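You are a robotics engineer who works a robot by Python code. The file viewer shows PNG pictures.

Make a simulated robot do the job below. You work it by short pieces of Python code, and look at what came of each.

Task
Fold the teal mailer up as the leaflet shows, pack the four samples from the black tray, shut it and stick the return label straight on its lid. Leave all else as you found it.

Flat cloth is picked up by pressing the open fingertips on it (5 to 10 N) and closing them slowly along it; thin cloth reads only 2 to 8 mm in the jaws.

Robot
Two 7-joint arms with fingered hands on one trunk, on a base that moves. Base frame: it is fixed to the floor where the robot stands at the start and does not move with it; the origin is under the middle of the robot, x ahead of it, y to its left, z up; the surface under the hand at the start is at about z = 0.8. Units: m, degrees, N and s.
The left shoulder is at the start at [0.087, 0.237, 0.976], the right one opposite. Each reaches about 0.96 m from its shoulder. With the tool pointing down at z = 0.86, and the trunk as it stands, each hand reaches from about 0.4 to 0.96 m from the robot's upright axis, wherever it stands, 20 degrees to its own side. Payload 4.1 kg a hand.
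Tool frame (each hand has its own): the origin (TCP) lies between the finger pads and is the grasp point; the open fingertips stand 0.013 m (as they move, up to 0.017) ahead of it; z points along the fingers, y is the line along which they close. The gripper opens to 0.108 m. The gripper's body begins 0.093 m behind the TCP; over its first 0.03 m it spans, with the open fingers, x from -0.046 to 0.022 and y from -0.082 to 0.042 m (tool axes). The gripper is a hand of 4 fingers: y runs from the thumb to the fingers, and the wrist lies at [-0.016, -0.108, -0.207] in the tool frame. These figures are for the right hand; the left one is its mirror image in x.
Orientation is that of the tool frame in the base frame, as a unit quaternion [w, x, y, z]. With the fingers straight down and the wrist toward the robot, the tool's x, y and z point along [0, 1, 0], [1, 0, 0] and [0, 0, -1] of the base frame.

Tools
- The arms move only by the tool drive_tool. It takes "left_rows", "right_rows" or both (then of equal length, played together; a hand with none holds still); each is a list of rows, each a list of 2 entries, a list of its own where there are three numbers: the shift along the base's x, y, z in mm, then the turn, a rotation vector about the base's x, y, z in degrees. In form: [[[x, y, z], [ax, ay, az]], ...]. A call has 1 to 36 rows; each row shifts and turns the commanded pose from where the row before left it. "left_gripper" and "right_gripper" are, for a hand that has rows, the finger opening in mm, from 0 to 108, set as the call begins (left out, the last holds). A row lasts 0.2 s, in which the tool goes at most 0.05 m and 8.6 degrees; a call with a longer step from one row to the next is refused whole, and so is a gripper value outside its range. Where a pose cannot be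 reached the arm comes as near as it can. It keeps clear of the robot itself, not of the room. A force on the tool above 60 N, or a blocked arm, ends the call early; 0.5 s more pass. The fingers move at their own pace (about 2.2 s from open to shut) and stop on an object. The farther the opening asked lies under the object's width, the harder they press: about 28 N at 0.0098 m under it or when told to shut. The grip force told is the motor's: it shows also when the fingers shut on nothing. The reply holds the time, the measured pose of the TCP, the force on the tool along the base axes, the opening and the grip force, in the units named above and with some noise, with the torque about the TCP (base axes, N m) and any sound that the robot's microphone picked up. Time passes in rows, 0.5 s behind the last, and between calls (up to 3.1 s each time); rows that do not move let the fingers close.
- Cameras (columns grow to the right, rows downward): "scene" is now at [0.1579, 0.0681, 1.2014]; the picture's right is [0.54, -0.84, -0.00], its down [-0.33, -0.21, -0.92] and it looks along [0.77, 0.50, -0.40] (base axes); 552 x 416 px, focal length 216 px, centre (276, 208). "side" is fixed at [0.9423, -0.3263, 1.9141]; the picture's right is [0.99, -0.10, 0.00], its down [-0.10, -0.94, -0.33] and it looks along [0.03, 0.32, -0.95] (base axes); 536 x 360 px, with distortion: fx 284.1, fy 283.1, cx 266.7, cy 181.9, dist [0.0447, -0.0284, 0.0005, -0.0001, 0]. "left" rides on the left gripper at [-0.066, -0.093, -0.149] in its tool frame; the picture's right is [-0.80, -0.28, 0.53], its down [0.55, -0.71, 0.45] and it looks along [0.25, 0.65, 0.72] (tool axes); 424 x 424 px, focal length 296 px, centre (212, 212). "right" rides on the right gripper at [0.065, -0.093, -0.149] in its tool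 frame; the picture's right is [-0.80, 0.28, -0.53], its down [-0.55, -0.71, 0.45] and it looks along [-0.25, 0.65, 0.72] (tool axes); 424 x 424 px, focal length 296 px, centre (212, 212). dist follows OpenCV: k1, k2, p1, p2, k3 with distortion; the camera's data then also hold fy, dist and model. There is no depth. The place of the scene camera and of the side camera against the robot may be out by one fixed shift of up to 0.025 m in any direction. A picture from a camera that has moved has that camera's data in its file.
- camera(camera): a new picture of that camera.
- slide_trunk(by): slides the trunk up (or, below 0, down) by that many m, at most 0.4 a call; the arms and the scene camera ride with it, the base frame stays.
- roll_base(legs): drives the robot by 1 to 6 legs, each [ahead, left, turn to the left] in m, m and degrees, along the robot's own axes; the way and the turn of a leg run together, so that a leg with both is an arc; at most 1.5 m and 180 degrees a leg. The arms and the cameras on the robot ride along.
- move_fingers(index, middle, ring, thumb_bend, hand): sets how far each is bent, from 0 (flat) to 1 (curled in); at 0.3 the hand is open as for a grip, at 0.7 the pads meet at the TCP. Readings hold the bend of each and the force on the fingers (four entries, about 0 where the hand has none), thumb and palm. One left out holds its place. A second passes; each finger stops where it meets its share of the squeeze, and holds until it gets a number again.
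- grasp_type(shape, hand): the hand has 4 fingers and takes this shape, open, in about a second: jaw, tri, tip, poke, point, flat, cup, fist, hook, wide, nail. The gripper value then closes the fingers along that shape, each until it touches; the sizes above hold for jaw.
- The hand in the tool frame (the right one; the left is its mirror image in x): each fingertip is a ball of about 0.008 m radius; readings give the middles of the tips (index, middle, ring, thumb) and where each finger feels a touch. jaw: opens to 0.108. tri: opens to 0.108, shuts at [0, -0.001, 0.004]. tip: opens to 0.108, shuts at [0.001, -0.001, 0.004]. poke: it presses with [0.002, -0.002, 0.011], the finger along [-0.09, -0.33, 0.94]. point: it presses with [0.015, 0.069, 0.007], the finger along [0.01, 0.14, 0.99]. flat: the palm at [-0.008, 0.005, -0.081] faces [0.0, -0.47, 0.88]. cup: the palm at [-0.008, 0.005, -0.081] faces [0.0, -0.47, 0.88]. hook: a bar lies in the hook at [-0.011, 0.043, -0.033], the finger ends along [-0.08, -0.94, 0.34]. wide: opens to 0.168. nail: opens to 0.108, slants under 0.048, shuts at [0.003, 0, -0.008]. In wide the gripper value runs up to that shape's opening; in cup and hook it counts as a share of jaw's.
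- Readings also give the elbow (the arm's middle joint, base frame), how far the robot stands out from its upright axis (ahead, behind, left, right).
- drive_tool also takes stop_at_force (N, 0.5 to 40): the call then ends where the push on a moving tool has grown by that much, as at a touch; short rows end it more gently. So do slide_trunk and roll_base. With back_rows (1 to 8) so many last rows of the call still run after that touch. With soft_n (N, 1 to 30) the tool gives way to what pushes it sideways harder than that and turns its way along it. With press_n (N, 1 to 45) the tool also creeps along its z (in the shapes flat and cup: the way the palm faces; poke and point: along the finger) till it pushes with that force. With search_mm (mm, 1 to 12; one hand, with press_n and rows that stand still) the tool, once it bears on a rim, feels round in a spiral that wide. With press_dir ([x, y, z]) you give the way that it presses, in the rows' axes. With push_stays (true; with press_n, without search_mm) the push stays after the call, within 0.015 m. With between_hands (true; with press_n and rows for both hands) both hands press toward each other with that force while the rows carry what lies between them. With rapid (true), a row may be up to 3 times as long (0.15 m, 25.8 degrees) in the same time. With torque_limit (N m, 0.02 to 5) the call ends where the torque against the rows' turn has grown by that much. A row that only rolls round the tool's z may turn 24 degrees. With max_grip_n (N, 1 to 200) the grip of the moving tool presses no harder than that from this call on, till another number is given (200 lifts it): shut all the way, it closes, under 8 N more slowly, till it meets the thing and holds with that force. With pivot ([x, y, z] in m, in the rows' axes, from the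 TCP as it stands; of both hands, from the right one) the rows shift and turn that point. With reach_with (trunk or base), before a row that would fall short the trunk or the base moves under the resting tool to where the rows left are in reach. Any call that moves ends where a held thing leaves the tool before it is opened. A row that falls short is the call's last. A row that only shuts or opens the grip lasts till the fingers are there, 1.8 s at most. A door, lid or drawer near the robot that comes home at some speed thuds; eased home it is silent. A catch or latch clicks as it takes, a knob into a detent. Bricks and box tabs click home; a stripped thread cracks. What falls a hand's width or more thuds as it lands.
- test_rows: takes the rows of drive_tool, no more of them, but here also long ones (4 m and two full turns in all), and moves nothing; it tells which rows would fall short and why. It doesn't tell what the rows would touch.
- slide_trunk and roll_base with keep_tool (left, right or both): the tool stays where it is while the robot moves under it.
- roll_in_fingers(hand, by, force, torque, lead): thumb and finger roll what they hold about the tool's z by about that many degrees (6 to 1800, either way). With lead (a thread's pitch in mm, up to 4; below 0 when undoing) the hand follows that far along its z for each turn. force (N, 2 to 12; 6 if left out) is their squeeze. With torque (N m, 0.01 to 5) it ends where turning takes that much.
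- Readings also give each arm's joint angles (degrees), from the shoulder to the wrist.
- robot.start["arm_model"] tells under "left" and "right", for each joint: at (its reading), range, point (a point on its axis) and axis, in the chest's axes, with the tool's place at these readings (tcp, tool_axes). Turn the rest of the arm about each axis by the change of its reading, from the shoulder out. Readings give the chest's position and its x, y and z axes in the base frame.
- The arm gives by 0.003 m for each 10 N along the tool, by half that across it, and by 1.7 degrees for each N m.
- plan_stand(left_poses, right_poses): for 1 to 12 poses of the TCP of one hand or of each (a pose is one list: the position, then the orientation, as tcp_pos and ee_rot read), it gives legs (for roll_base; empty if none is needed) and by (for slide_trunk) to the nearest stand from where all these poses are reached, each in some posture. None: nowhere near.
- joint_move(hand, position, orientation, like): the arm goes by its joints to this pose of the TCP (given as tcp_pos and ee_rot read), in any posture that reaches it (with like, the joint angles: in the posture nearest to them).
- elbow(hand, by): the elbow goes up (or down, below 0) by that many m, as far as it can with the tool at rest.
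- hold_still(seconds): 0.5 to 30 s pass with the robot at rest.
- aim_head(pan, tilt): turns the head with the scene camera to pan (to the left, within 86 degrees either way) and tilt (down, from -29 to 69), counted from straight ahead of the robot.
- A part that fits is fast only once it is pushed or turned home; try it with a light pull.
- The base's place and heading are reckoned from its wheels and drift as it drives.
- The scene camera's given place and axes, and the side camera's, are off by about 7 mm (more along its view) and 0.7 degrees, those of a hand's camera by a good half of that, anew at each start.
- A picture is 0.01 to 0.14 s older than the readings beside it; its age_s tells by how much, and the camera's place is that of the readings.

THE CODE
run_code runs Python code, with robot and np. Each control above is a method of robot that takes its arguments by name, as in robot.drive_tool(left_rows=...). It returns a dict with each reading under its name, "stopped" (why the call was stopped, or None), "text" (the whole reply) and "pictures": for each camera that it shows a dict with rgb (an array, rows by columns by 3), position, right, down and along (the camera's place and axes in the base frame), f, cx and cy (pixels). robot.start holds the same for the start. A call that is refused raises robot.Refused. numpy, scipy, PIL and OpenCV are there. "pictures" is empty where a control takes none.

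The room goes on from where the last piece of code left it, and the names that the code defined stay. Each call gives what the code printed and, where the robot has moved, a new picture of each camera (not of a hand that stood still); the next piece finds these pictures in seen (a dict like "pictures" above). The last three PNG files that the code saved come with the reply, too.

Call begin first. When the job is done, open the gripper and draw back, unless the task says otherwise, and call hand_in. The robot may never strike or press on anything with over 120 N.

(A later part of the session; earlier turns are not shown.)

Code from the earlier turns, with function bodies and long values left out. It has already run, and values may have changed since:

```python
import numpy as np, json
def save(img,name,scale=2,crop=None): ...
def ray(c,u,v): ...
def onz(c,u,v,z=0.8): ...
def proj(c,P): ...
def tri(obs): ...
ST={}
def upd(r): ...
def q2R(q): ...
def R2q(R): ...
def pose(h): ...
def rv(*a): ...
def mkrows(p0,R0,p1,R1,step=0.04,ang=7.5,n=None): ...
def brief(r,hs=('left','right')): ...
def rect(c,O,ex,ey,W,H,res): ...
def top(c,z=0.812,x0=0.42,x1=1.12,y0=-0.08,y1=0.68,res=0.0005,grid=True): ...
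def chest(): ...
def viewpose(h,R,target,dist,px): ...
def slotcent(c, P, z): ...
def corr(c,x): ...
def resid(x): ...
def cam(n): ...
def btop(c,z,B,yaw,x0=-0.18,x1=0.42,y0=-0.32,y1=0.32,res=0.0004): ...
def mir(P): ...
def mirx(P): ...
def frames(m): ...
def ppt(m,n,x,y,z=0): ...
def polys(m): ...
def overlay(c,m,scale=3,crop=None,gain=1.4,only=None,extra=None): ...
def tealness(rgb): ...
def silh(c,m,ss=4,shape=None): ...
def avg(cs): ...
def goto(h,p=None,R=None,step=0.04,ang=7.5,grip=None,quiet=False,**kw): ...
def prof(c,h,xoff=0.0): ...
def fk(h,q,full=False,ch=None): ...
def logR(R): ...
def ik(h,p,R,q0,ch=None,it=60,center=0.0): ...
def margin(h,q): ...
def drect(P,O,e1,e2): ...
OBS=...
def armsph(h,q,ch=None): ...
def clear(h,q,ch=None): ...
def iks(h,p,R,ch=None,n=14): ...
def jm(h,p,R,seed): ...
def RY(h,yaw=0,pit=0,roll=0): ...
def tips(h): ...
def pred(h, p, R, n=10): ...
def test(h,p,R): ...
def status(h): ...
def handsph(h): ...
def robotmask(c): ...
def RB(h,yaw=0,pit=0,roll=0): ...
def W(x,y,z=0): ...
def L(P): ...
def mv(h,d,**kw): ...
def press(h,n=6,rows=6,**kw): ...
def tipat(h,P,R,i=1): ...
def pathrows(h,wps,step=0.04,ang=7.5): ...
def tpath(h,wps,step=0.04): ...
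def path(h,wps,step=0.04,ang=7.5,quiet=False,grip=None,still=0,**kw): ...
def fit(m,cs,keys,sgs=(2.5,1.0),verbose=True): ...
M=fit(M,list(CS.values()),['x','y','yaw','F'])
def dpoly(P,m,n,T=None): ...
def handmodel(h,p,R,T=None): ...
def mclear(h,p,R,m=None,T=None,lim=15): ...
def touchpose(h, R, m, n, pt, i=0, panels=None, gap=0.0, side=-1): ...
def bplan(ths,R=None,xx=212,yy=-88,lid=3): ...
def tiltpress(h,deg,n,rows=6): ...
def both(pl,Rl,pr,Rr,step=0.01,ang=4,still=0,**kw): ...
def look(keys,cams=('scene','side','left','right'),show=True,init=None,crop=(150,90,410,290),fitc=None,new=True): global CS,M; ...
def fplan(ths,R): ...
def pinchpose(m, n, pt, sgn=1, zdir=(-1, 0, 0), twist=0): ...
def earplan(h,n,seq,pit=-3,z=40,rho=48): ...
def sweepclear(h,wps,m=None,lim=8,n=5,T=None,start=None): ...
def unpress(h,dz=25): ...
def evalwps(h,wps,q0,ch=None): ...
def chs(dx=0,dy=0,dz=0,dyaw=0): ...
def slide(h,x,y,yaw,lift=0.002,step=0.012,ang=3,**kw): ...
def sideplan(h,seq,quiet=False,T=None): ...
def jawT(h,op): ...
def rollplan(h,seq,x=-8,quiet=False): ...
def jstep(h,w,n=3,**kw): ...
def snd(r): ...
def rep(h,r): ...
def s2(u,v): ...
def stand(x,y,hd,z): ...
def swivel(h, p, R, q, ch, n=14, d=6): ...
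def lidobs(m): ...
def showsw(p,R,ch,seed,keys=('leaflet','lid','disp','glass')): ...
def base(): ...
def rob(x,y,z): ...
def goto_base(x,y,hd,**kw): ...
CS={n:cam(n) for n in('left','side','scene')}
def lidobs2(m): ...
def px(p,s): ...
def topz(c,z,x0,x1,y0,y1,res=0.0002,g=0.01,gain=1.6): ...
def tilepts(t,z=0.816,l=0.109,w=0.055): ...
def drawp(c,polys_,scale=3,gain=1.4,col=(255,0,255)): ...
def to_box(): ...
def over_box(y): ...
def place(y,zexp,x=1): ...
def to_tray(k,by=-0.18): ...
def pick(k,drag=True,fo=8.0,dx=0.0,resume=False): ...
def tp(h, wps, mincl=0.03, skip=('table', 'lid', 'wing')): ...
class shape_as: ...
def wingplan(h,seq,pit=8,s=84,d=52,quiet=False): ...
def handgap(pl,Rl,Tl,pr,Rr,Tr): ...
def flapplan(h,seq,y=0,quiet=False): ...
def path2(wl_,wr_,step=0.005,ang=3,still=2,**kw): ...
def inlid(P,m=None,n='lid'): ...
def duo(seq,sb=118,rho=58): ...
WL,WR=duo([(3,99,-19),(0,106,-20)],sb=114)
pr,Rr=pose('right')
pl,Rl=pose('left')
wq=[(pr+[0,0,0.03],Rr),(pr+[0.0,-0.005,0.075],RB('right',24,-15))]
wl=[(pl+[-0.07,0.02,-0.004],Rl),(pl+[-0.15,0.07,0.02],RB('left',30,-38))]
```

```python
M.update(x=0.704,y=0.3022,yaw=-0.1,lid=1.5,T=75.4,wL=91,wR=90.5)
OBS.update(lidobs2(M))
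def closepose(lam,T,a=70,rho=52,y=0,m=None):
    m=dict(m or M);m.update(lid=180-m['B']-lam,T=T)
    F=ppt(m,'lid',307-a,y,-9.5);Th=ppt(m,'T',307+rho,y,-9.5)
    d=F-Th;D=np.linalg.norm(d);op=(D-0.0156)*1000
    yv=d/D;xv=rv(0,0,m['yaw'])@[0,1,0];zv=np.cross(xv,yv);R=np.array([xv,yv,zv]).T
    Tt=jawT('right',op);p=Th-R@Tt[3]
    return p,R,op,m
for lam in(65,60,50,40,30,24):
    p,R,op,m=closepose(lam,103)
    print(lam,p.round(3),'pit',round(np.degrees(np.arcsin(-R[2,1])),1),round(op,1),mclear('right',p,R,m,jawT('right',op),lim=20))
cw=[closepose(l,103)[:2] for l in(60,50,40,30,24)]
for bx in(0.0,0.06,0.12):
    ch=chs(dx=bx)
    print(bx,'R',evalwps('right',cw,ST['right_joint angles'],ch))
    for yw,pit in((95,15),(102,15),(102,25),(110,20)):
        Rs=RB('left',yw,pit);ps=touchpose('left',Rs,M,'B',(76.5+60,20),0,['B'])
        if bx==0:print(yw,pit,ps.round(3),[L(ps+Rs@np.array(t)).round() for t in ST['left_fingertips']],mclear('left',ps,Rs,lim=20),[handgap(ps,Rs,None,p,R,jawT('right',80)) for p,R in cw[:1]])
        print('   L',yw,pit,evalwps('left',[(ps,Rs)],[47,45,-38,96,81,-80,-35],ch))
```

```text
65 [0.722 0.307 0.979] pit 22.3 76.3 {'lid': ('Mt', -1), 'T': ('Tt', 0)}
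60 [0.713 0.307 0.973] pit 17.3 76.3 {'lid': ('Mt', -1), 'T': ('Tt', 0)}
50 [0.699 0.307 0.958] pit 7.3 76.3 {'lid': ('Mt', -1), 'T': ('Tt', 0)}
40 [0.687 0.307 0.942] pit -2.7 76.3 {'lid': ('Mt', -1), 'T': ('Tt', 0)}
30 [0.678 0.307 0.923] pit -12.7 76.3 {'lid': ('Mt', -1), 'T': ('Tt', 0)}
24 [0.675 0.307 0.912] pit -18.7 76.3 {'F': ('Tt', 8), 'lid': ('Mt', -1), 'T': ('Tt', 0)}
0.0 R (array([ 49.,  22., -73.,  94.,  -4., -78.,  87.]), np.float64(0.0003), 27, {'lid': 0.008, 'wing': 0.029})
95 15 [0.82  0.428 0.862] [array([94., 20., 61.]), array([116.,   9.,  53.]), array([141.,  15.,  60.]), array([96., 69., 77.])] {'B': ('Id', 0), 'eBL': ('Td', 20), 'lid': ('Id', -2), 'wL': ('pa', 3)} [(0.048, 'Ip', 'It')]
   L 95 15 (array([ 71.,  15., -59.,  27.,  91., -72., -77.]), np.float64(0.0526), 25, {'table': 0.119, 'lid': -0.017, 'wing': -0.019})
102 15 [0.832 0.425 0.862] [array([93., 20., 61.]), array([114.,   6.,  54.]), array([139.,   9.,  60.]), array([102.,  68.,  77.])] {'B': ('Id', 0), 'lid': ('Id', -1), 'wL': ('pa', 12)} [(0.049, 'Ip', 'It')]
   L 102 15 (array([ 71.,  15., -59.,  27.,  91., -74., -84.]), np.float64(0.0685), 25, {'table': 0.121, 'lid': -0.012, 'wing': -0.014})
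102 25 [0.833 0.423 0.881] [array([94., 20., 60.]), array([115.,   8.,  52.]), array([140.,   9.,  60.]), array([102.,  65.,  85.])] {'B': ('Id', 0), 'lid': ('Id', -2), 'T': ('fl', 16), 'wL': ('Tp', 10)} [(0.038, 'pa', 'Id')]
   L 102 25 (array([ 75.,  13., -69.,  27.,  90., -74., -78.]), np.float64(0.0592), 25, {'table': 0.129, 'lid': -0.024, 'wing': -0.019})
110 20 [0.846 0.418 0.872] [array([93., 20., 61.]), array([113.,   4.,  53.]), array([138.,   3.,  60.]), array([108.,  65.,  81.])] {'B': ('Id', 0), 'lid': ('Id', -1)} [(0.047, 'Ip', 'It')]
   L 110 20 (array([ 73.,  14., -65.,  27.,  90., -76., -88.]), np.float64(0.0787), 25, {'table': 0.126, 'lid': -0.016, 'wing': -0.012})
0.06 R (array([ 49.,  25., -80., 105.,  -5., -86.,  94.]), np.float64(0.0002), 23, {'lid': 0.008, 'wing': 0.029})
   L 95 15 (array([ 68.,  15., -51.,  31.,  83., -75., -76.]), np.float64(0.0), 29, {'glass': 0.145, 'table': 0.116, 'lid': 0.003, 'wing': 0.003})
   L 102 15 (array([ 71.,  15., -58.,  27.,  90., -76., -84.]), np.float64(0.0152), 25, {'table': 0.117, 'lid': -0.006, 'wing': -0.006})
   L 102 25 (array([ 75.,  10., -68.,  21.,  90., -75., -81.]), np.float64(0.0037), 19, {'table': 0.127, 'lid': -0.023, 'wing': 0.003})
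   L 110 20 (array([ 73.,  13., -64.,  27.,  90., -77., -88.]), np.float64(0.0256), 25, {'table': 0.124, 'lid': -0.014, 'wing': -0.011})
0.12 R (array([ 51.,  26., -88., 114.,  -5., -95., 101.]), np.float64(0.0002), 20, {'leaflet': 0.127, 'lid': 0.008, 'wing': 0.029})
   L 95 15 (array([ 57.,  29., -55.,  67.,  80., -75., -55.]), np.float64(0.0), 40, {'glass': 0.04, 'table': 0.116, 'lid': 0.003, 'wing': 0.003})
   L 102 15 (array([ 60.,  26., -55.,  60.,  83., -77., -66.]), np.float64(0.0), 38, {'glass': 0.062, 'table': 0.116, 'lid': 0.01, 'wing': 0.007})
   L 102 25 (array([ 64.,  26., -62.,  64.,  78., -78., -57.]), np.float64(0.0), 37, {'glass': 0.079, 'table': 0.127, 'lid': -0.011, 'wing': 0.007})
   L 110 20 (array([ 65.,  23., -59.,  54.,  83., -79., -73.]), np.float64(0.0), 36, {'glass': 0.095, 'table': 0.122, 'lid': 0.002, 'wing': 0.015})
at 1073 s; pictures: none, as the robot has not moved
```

```python
m55=dict(M,lid=40,T=80)
Rs=RB('left',95,15);ps=touchpose('left',Rs,m55,'B',(76.5+58,15),0,['B'])
print(ps,mclear('left',ps,Rs,m55,lim=25))
cw=[closepose(l,103,y=15)[:2] for l in(55,50,40,30,24)]
print([handgap(ps,Rs,None,p,R,jawT('right',80)) for p,R in cw])
OBS.update(lidobs2(m55))
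app=[(ps+[0.02,0.07,0.09],RB('left',75,12)),(ps+[0.02,0.02,0.02],Rs),(ps,Rs)]
for bx in(0.08,0.11,0.14):
  for by in(0,-0.05,-0.10):
    ch=chs(dx=bx,dy=by)
    a=evalwps('left',app,[47,45,-38,96,81,-80,-35],ch);b=evalwps('right',cw,ST['right_joint angles'],ch)
    print(bx,by,'L',a[0],a[1],a[2],{k:v for k,v in a[3].items() if k not in('lid','wing','table')},'R',b[0],b[1],b[2],{k:v for k,v in b[3].items() if k not in('lid','wing','table')})
```

```text
[0.8198 0.4231 0.8602] {'B': ('Id', 0), 'eBL': ('Td', 21), 'lid': ('Id', 0), 'wL': ('Td', 15), 'sL': ('Td', 24), 'tL': ('Td', 24), 'iL': ('Td', 24)}
[(0.043, 'pa', 'Id'), (0.048, 'pa', 'Id'), (0.054, 'Ip', 'It'), (0.059, 'Ip', 'It'), (0.062, 'Ip', 'It')]
0.08 0 L [ 63.  22. -54.  48.  82. -75. -65.] 0.0002 37 {'glass': 0.078} R [ 48.  23. -81. 106.  -6. -89.  94.] 0.0001 20 {}
0.08 -0.05 L [ 61.  26. -52.  50.  83. -76. -69.] 0.0002 37 {'glass': 0.093} R [ 52.  16. -83. 100.  -4. -91.  96.] 0.0001 20 {}
0.08 -0.1 L [ 60.  29. -50.  48.  84. -78. -73.] 0.0001 34 {'glass': 0.116} R [ 55.  10. -85.  93.  -1. -91.  99.] 0.0002 21 {}
0.11 0 L [ 59.  27. -55.  63.  81. -74. -57.] 0.0 39 {'glass': 0.051} R [ 49.  23. -85. 110.  -6. -94.  97.] 0.0001 18 {'leaflet': 0.139}
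0.11 -0.05 L [ 57.  31. -53.  64.  82. -76. -61.] 0.0 37 {'glass': 0.067} R [ 52.  17. -87. 104.  -4. -95. 100.] 0.0001 18 {'leaflet': 0.131}
0.11 -0.1 L [ 56.  35. -51.  63.  84. -77. -66.] 0.0 36 {'glass': 0.089} R [ 56.  10. -88.  98.  -1. -95. 102.] 0.0001 19 {'leaflet': 0.129}
0.14 0 L [ 56.  31. -56.  74.  80. -74. -51.] 0.0 39 {'glass': 0.027} R [ 50.  24. -89. 114.  -7. -98. 101.] 0.0001 16 {'leaflet': 0.113}
0.14 -0.05 L [ 54.  35. -54.  75.  81. -75. -55.] 0.0 38 {'glass': 0.04} R [ 53.  17. -90. 108.  -4. -99. 103.] 0.0001 15 {'leaflet': 0.105}
0.14 -0.1 L [ 52.  39. -52.  74.  83. -76. -60.] 0.0 37 {'glass': 0.06} R [  57.   10.  -91.  102.   -0. -100.  106.] 0.0001 15 {'leaflet': 0.103}
at 1073 s; pictures: none, as the robot has not moved
```

```python
OBS.update(lidobs2(M))
pl,Rl=pose('left');pr,Rr=pose('right')
wl=[(pl+[-0.03,0.08,0.05],RB('left',30,-25)),(np.array([0.53,0.585,1.02]),RB('left',25,0))]
assert tp('left',wl);sweepclear('left',wl,lim=25)
path('left',wl,step=0.03,quiet=True)
wq=[(np.array([0.65,0.33,1.125]),RB('right',10,-10))]
assert tp('right',wq);sweepclear('right',wq,lim=25)
path('right',wq,step=0.03,quiet=True)
for h in('left','right'):
    status(h);print(clear(h,ST[h+'_joint angles'],chs(dx=0.085,dy=-0.07)))
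    p,R=pose(h);print([mclear(h,p+np.array([0.085,-0.07,0])*u,R,lim=30) for u in(0.5,1)])
```

```text
left pred q [ 16.  56. -16. 135.  50. -80.  27.] err 0.0 margin 7 {'glass': 0.086}
    every row is in reach
sweep [{}, {}]
right pred q [  58.   16.  -46.  110.   18. -101.   59.] err 0.0 margin 14 {'lid': 0.113}
    every row is in reach
sweep [{}]
left q [15.9, 55.3, -16.0, 135.4, 49.3, -81.0, 26.9] elb [0.1854, 0.8348, 1.0875] {'glass': 0.089, 'rack': 0.269, 'leaflet': 0.668, 'leaflet2': 0.504, 'window': 0.59, 'table': 0.282, 'disp': 0.639, 'lid': 0.276, 'wing': 0.257}
{'glass': 0.122, 'rack': 0.289, 'leaflet': 0.583, 'leaflet2': 0.454, 'window': 0.505, 'table': 0.282, 'disp': 0.539, 'lid': 0.167, 'wing': 0.165}
[{}, {}]
right q [57.6, 17.2, -46.4, 111.2, 18.9, -101.7, 59.3] elb [0.4196, 0.0207, 1.1173] {'glass': 0.362, 'rack': 0.489, 'leaflet': 0.238, 'leaflet2': 0.592, 'window': 0.49, 'table': 0.263, 'disp': 0.487, 'lid': 0.161, 'wing': 0.228}
{'glass': 0.421, 'rack': 0.536, 'leaflet': 0.145, 'leaflet2': 0.585, 'window': 0.405, 'table': 0.252, 'disp': 0.415, 'lid': 0.104, 'wing': 0.19}
[{}, {}]
at 1077 s; pictures: scene, right, left, side
```

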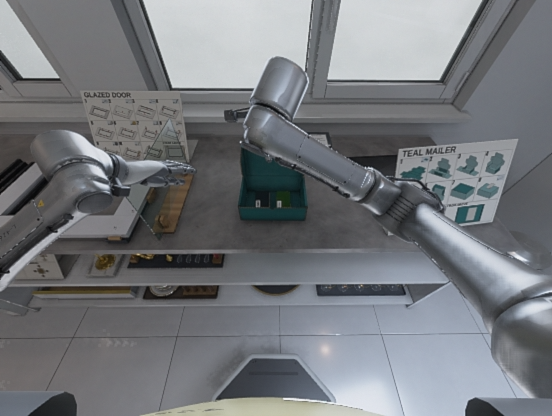

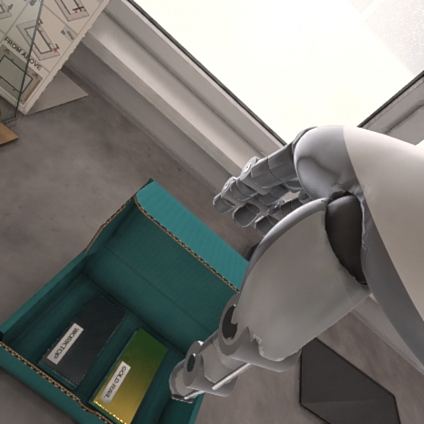

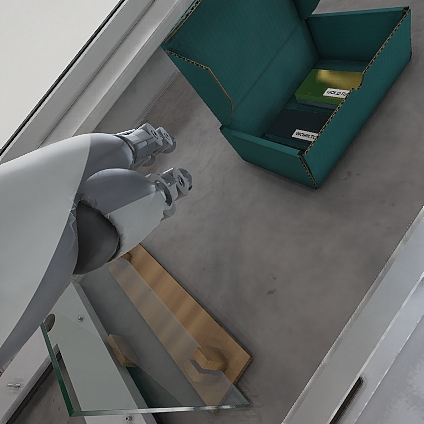

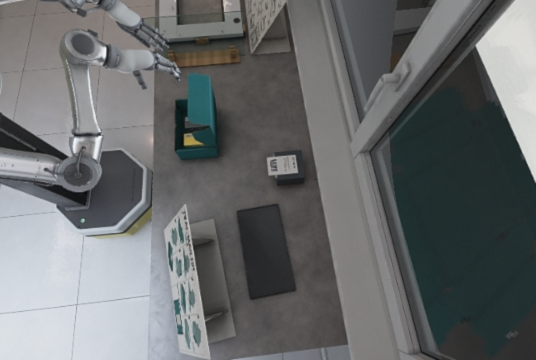

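```python
goto_base(0.083,0.22,0)
look(['x','y','yaw','lid','T','B','F'],fitc=('scene','left','right'),crop=(110,80,400,290))
```

```text
base [0.0831, 0.2213, -0.0]  []
{'x': 0.7033, 'y': 0.303, 'yaw': 0.2, 'lid': 16.1, 'T': 66.0, 'B': 76.5, 'F': 90.6} rms 0.128
at 1079 s; pictures: scene, right, left, side, v.png
```

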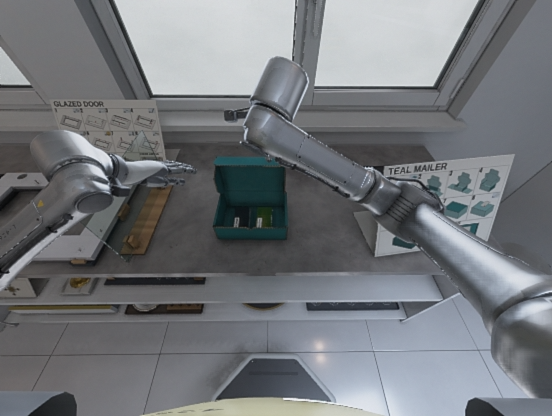

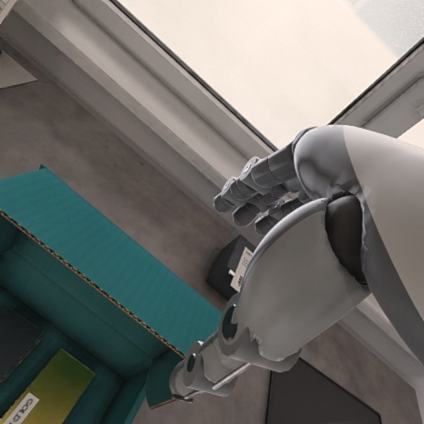

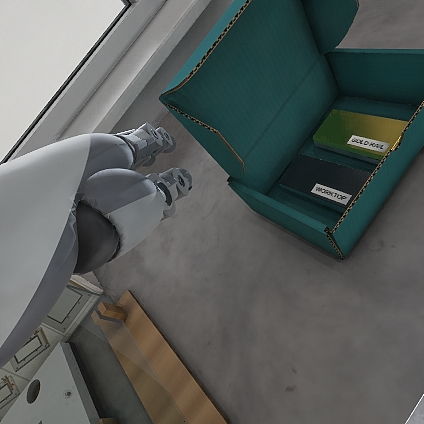

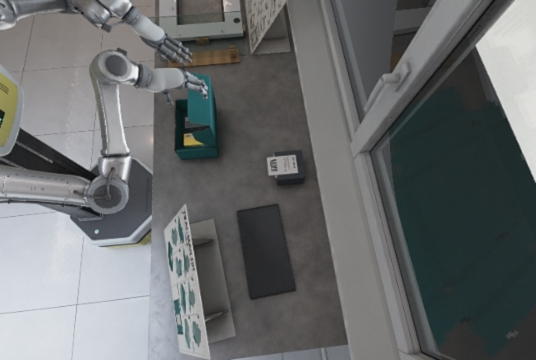

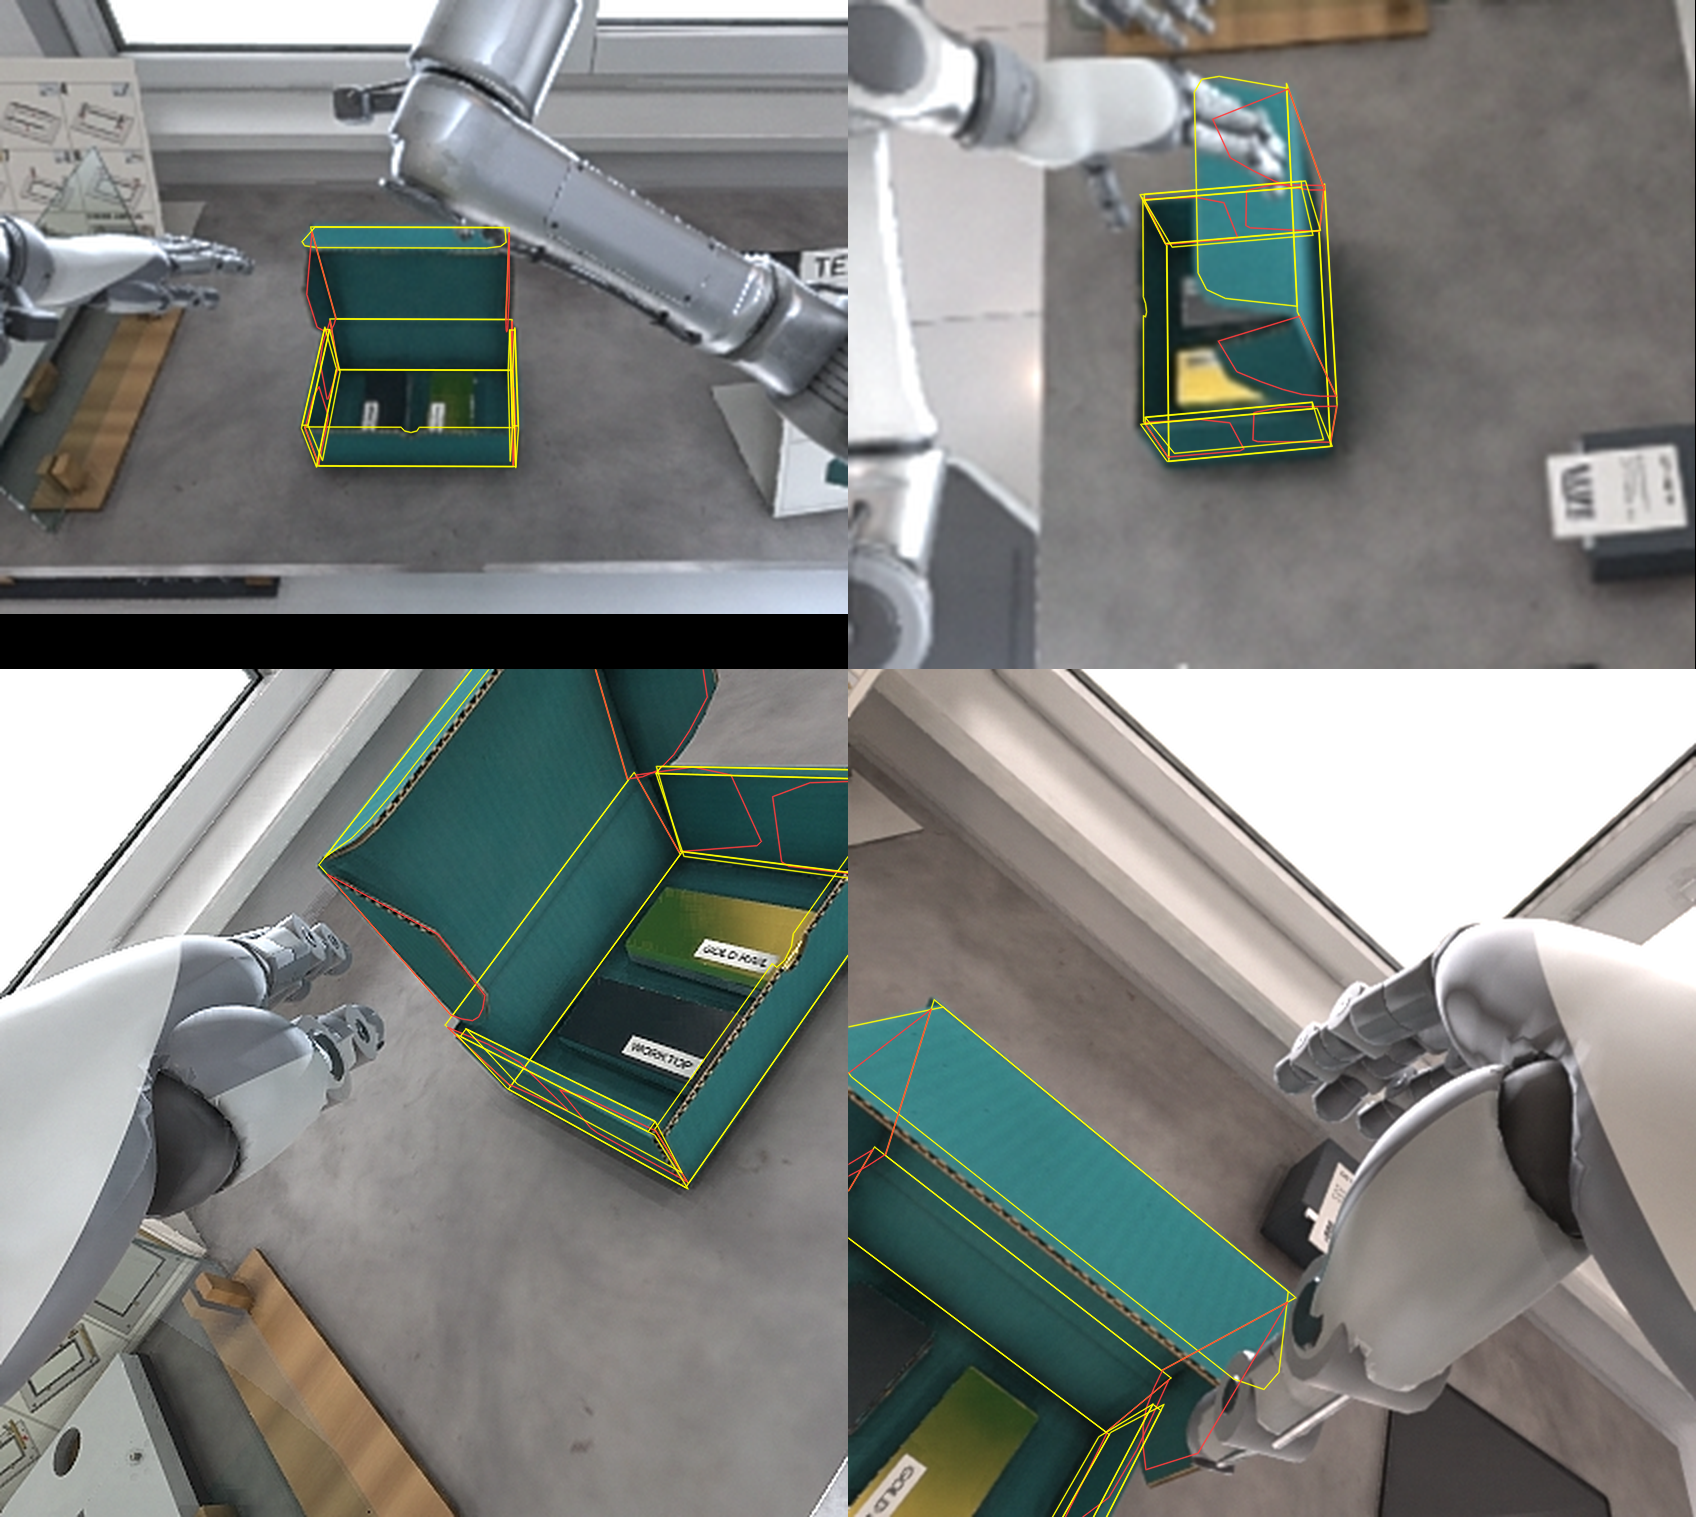

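```python
look(['x','y','yaw','lid','T'],init={'B':85,'F':87,'lid':2,'T':75},fitc=('scene','left','right'),new=False,crop=(110,80,400,290))
def lidpose(lam,a,pit,op,y=15,T=None,gap=0):
    m=dict(M,lid=180-M['B']-lam);
    if T is not None:m['T']=T
    R=RB('right',0,pit);Tt=jawT('right',op);p=ppt(m,'lid',307-a,y-3,-9.7-gap)-R@Tt[1]
    return p,R,m
for lam,a,pit in[(93,25,10),(80,32,12),(68,48,13),(56,68,13)]:
    p,R,m=lidpose(lam,a,pit,108);print(lam,p.round(3),mclear('right',p,R,m,jawT('right',108),lim=30))
```

```text
{'x': 0.7036, 'y': 0.3025, 'yaw': -0.1, 'lid': 3.7, 'T': 70.2} rms 0.132
93 [0.743 0.325 1.021] {'lid': ('It', 0), 'T': ('Id', 2)}
80 [0.717 0.325 1.017] {'lid': ('It', 0), 'T': ('Id', 11)}
68 [0.699 0.325 0.998] {'lid': ('It', 0), 'T': ('Td', 7)}
56 [0.691 0.325 0.974] {'lid': ('Mt', 0), 'T': ('Tt', -6)}
at 1079 s; pictures: v.png
```

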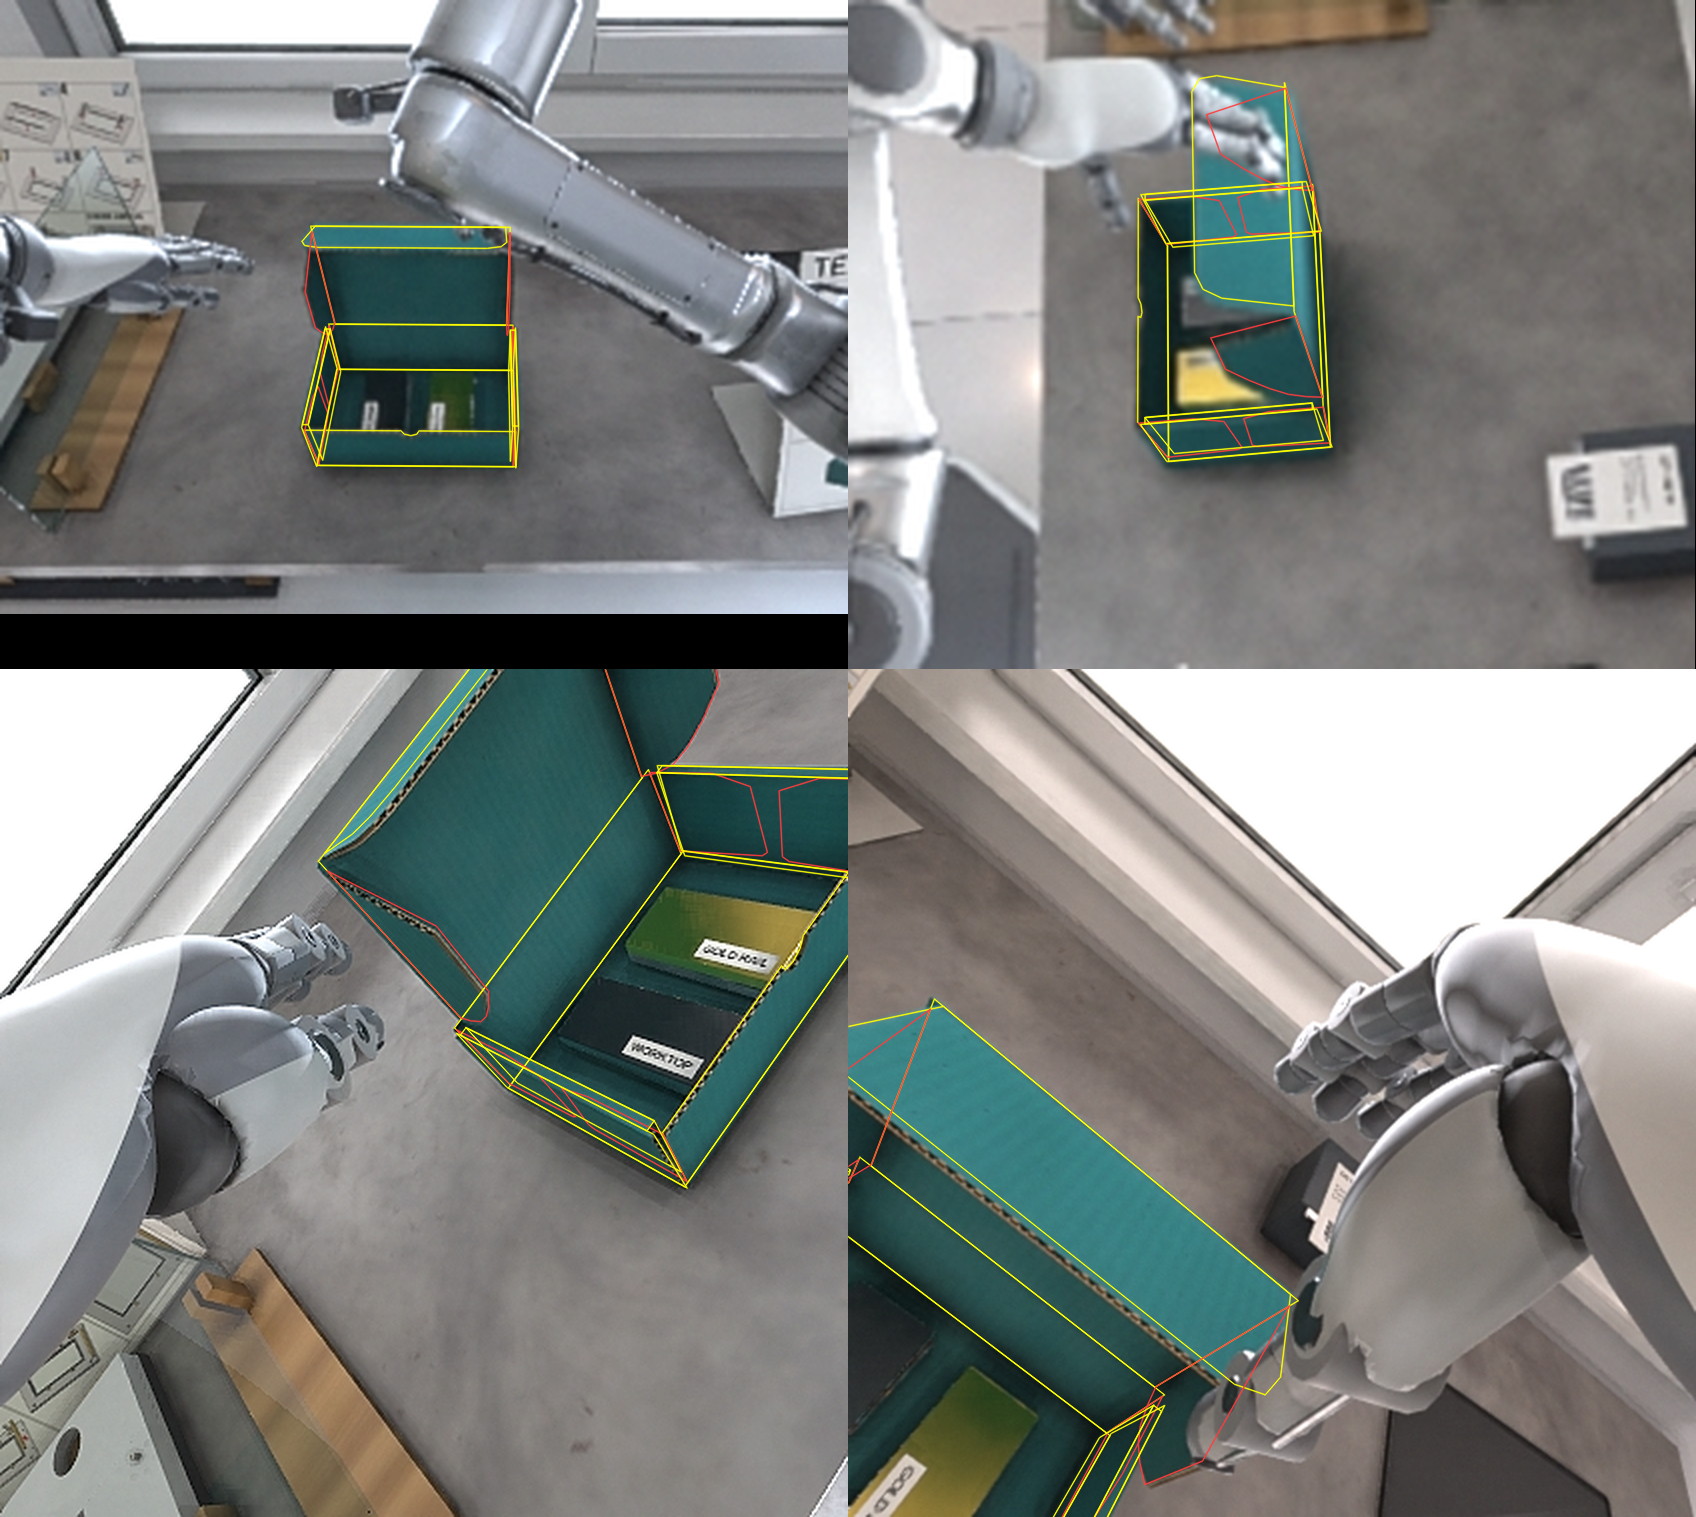

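```python
M.update(lid=2.5,T=75)
seq=[(92,18,6),(80,26,9),(68,40,11),(58,54,12)]
wq=[]
for lam,a,pit in seq:
    p,R,m=lidpose(lam,a,pit,108);wq.append((p,R));print(lam,p.round(3),mclear('right',p,R,m,jawT('right',108),lim=30))
pre=[(wq[0][0]+[0.012,-0.01,0.07],RB('right',3,0)),(wq[0][0]+[0.012,0,0],wq[0][1])]
sweepclear('right',pre,T=jawT('right',108),lim=20)
assert tp('right',pre+wq)
path('right',pre,step=0.015,grip=108,quiet=True)
r=path('right',wq,step=0.005,ang=3,stop_at_force=6,still=2)
look(['x','y','yaw','lid','T'],init={'lid':37},fitc=('scene','left','right'),crop=(110,80,400,290))
```

```text
92 [0.741 0.325 1.024] {'lid': ('It', 0), 'T': ('Id', 1)}
80 [0.715 0.325 1.02 ] {'lid': ('It', 0), 'T': ('Id', 7)}
68 [0.696 0.325 1.004] {'lid': ('It', 0), 'T': ('Tt', 13)}
58 [0.685 0.325 0.986] {'lid': ('It', 0), 'T': ('Tt', 5)}
sweep [{}, {'lid': ('It', 10), 'T': ('It', 10)}]
right pred q [  53.    4.  -51.   92.   23. -106.   69.] err 0.0002 margin 9 {'lid': -0.008, 'wing': 0.066}
    every row is in reach
right p [0.6851 0.3264 0.989 ] F [1.4, -1.5, 2.6] op 0.1036 gf 0.1 ff [2.8, 0.0, 0.0, 0.0, 0.3, 0.1]
  TXT: right joints allow a turn about the tool's z of: [100.0, -140.0]
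  err mm [-0.4  1.6  3.2] deg [-0.  -0.6 -0.4] meanF [1.28, -0.32, 2.97] touch [[0.0071, 0.0518, 0.0092], None, None, [-0.0064, -0.0523, -0.0054]]
{'x': 0.7036, 'y': 0.3019, 'yaw': -0.2, 'lid': 46.7, 'T': 103.6} rms 0.185
at 1086 s; pictures: scene, right, side, v.png
```

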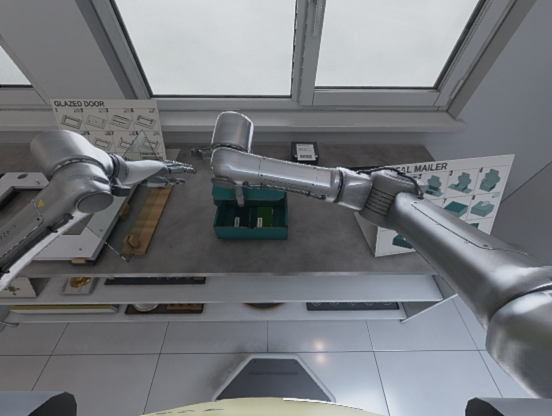

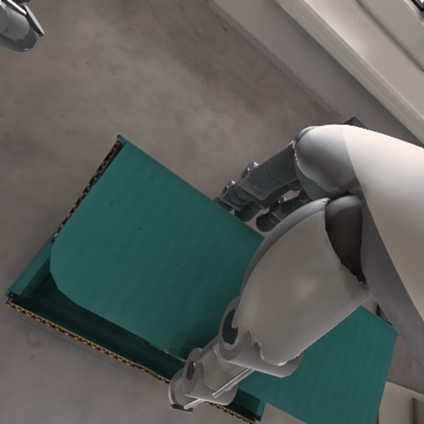

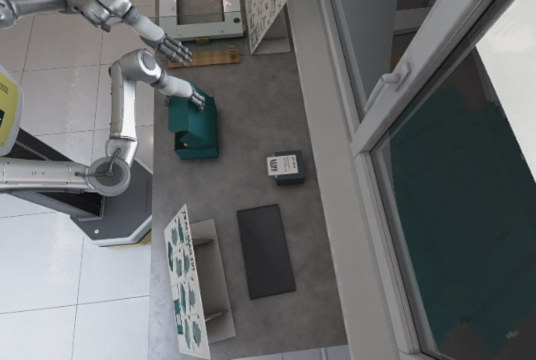

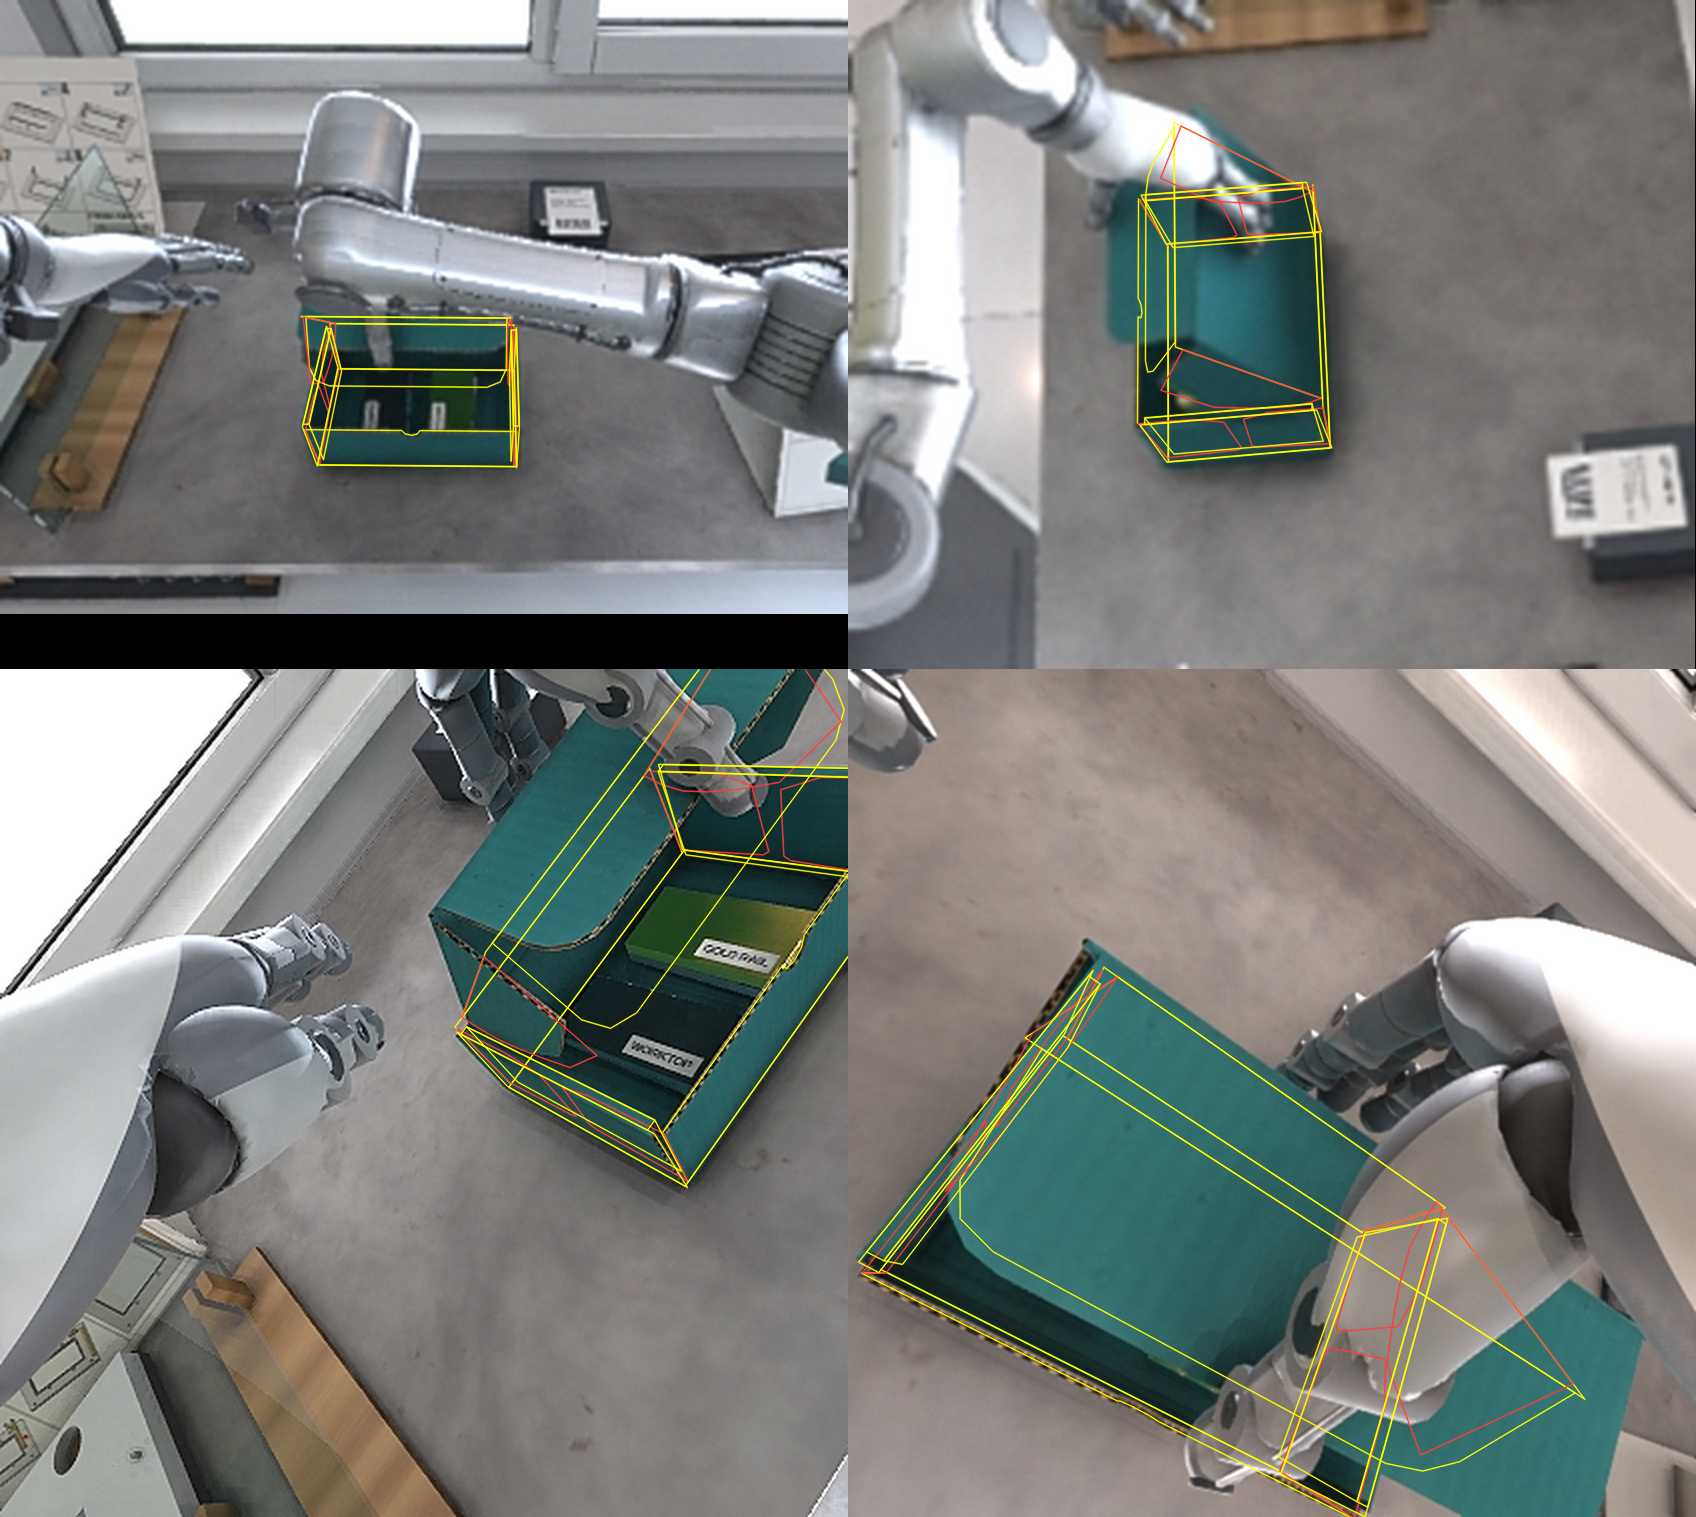

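```python
M.update(x=0.7036,y=0.3025,yaw=-0.1,lid=34.5,T=72)
M=fit(M,[CS['left'],CS['right']],['lid','T'],sgs=(2.0,1.0))
look(None,new=False,crop=(110,80,400,290))
t=tips('right');print(inlid(t[0]).round(1),inlid(t[3],n='T').round(1),ST['right_fingertips'])
```

```text
{'lid': 34.5, 'T': 72.0} rms 0.017
[259.8  32.3  -2.9] [397.1  16.2  -5.4] [[0.0087, 0.0563, 0.005], [-0.0099, 0.0616, 0.0041], [-0.028, 0.0622, 0.0001], [-0.008, -0.0618, 0.0013]]
at 1086 s; pictures: v.png
```

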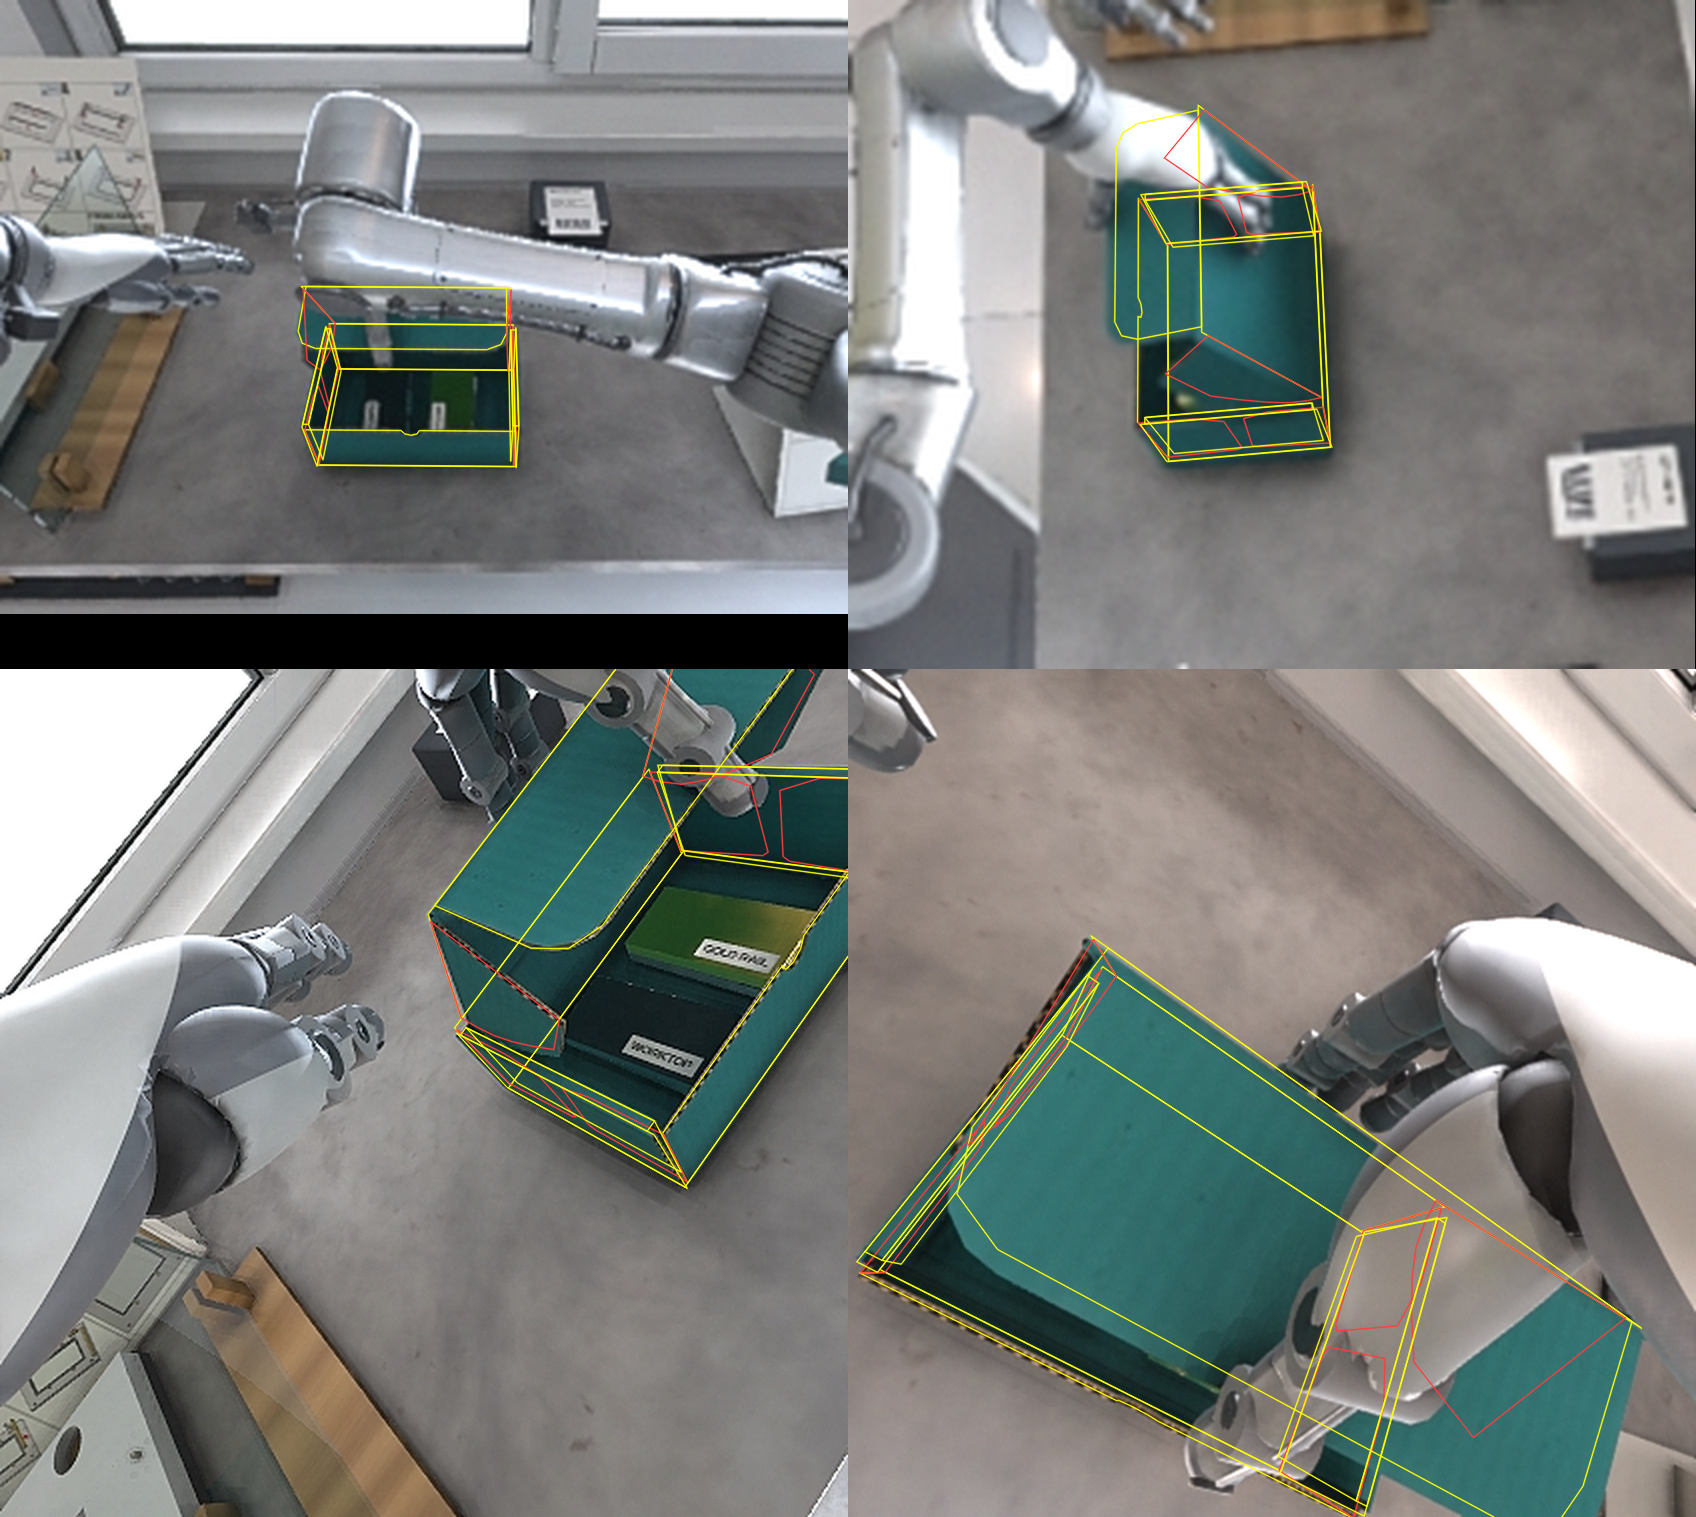

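```python
M.update(B=87.5,lid=32.5,T=73)
OBS.update(lidobs2(M))
mb=dict(M,B=86,lid=34)
Rs=RB('left',96,15);ps=touchpose('left',Rs,mb,'B',(76.5+58,12),0,['B'])
app=[(np.array([0.72,0.55,1.0]),RB('left',35,5)),(np.array([0.81,0.535,0.96]),RB('left',60,10)),(ps+[0.025,0.06,0.05],RB('left',85,14)),(ps+[0.02,0.0,0.0],Rs),(ps+[0.008,0,0],Rs)]
ok=tp('left',app);sweepclear('left',app,lim=25)
for p,R in app:print(handgap(p,R,None,*pose('right'),None))
def armgap(ql,qr):
    A=armsph('left',ql);B_=armsph('right',qr);return round(float((np.linalg.norm(A[:,None,:3]-B_[None,:,:3],axis=2)-A[:,None,3]-B_[None,:,3]).min()),3)
q=ST['left_joint angles']
for p,R in app:
    q,e=ik('left',p,R,q);print(np.round(q),armgap(q,ST['right_joint angles']),clear('left',q)['glass'])
```

```text
left pred q [ 60.  24. -45.  46.  78. -80. -73.] err 0.0001 margin 17 {'glass': 0.055, 'table': 0.114, 'lid': 0.037, 'wing': 0.039}
    every row is in reach
sweep [{}, {}, {}, {'B': ('Id', 22), 'lid': ('Id', 22)}, {'B': ('Id', 10), 'lid': ('Id', 10)}]
(0.101, 'cam', 'cam')
(0.124, 'Id', 'Id')
(0.093, 'Id', 'Id')
(0.076, 'pa', 'Id')
(0.066, 'pa', 'It')
[ 31.  54. -23. 109.  63. -77.   5.] 0.103 0.07
[ 50.  44. -34.  76.  76. -78. -33.] 0.15 0.06
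[ 62.  31. -42.  48.  80. -81. -66.] 0.088 0.108
[ 64.  21. -46.  36.  79. -79. -78.] 0.027 0.153
[ 60.  24. -46.  46.  78. -80. -73.] 0.045 0.124
at 1086 s; pictures: scene, side
```

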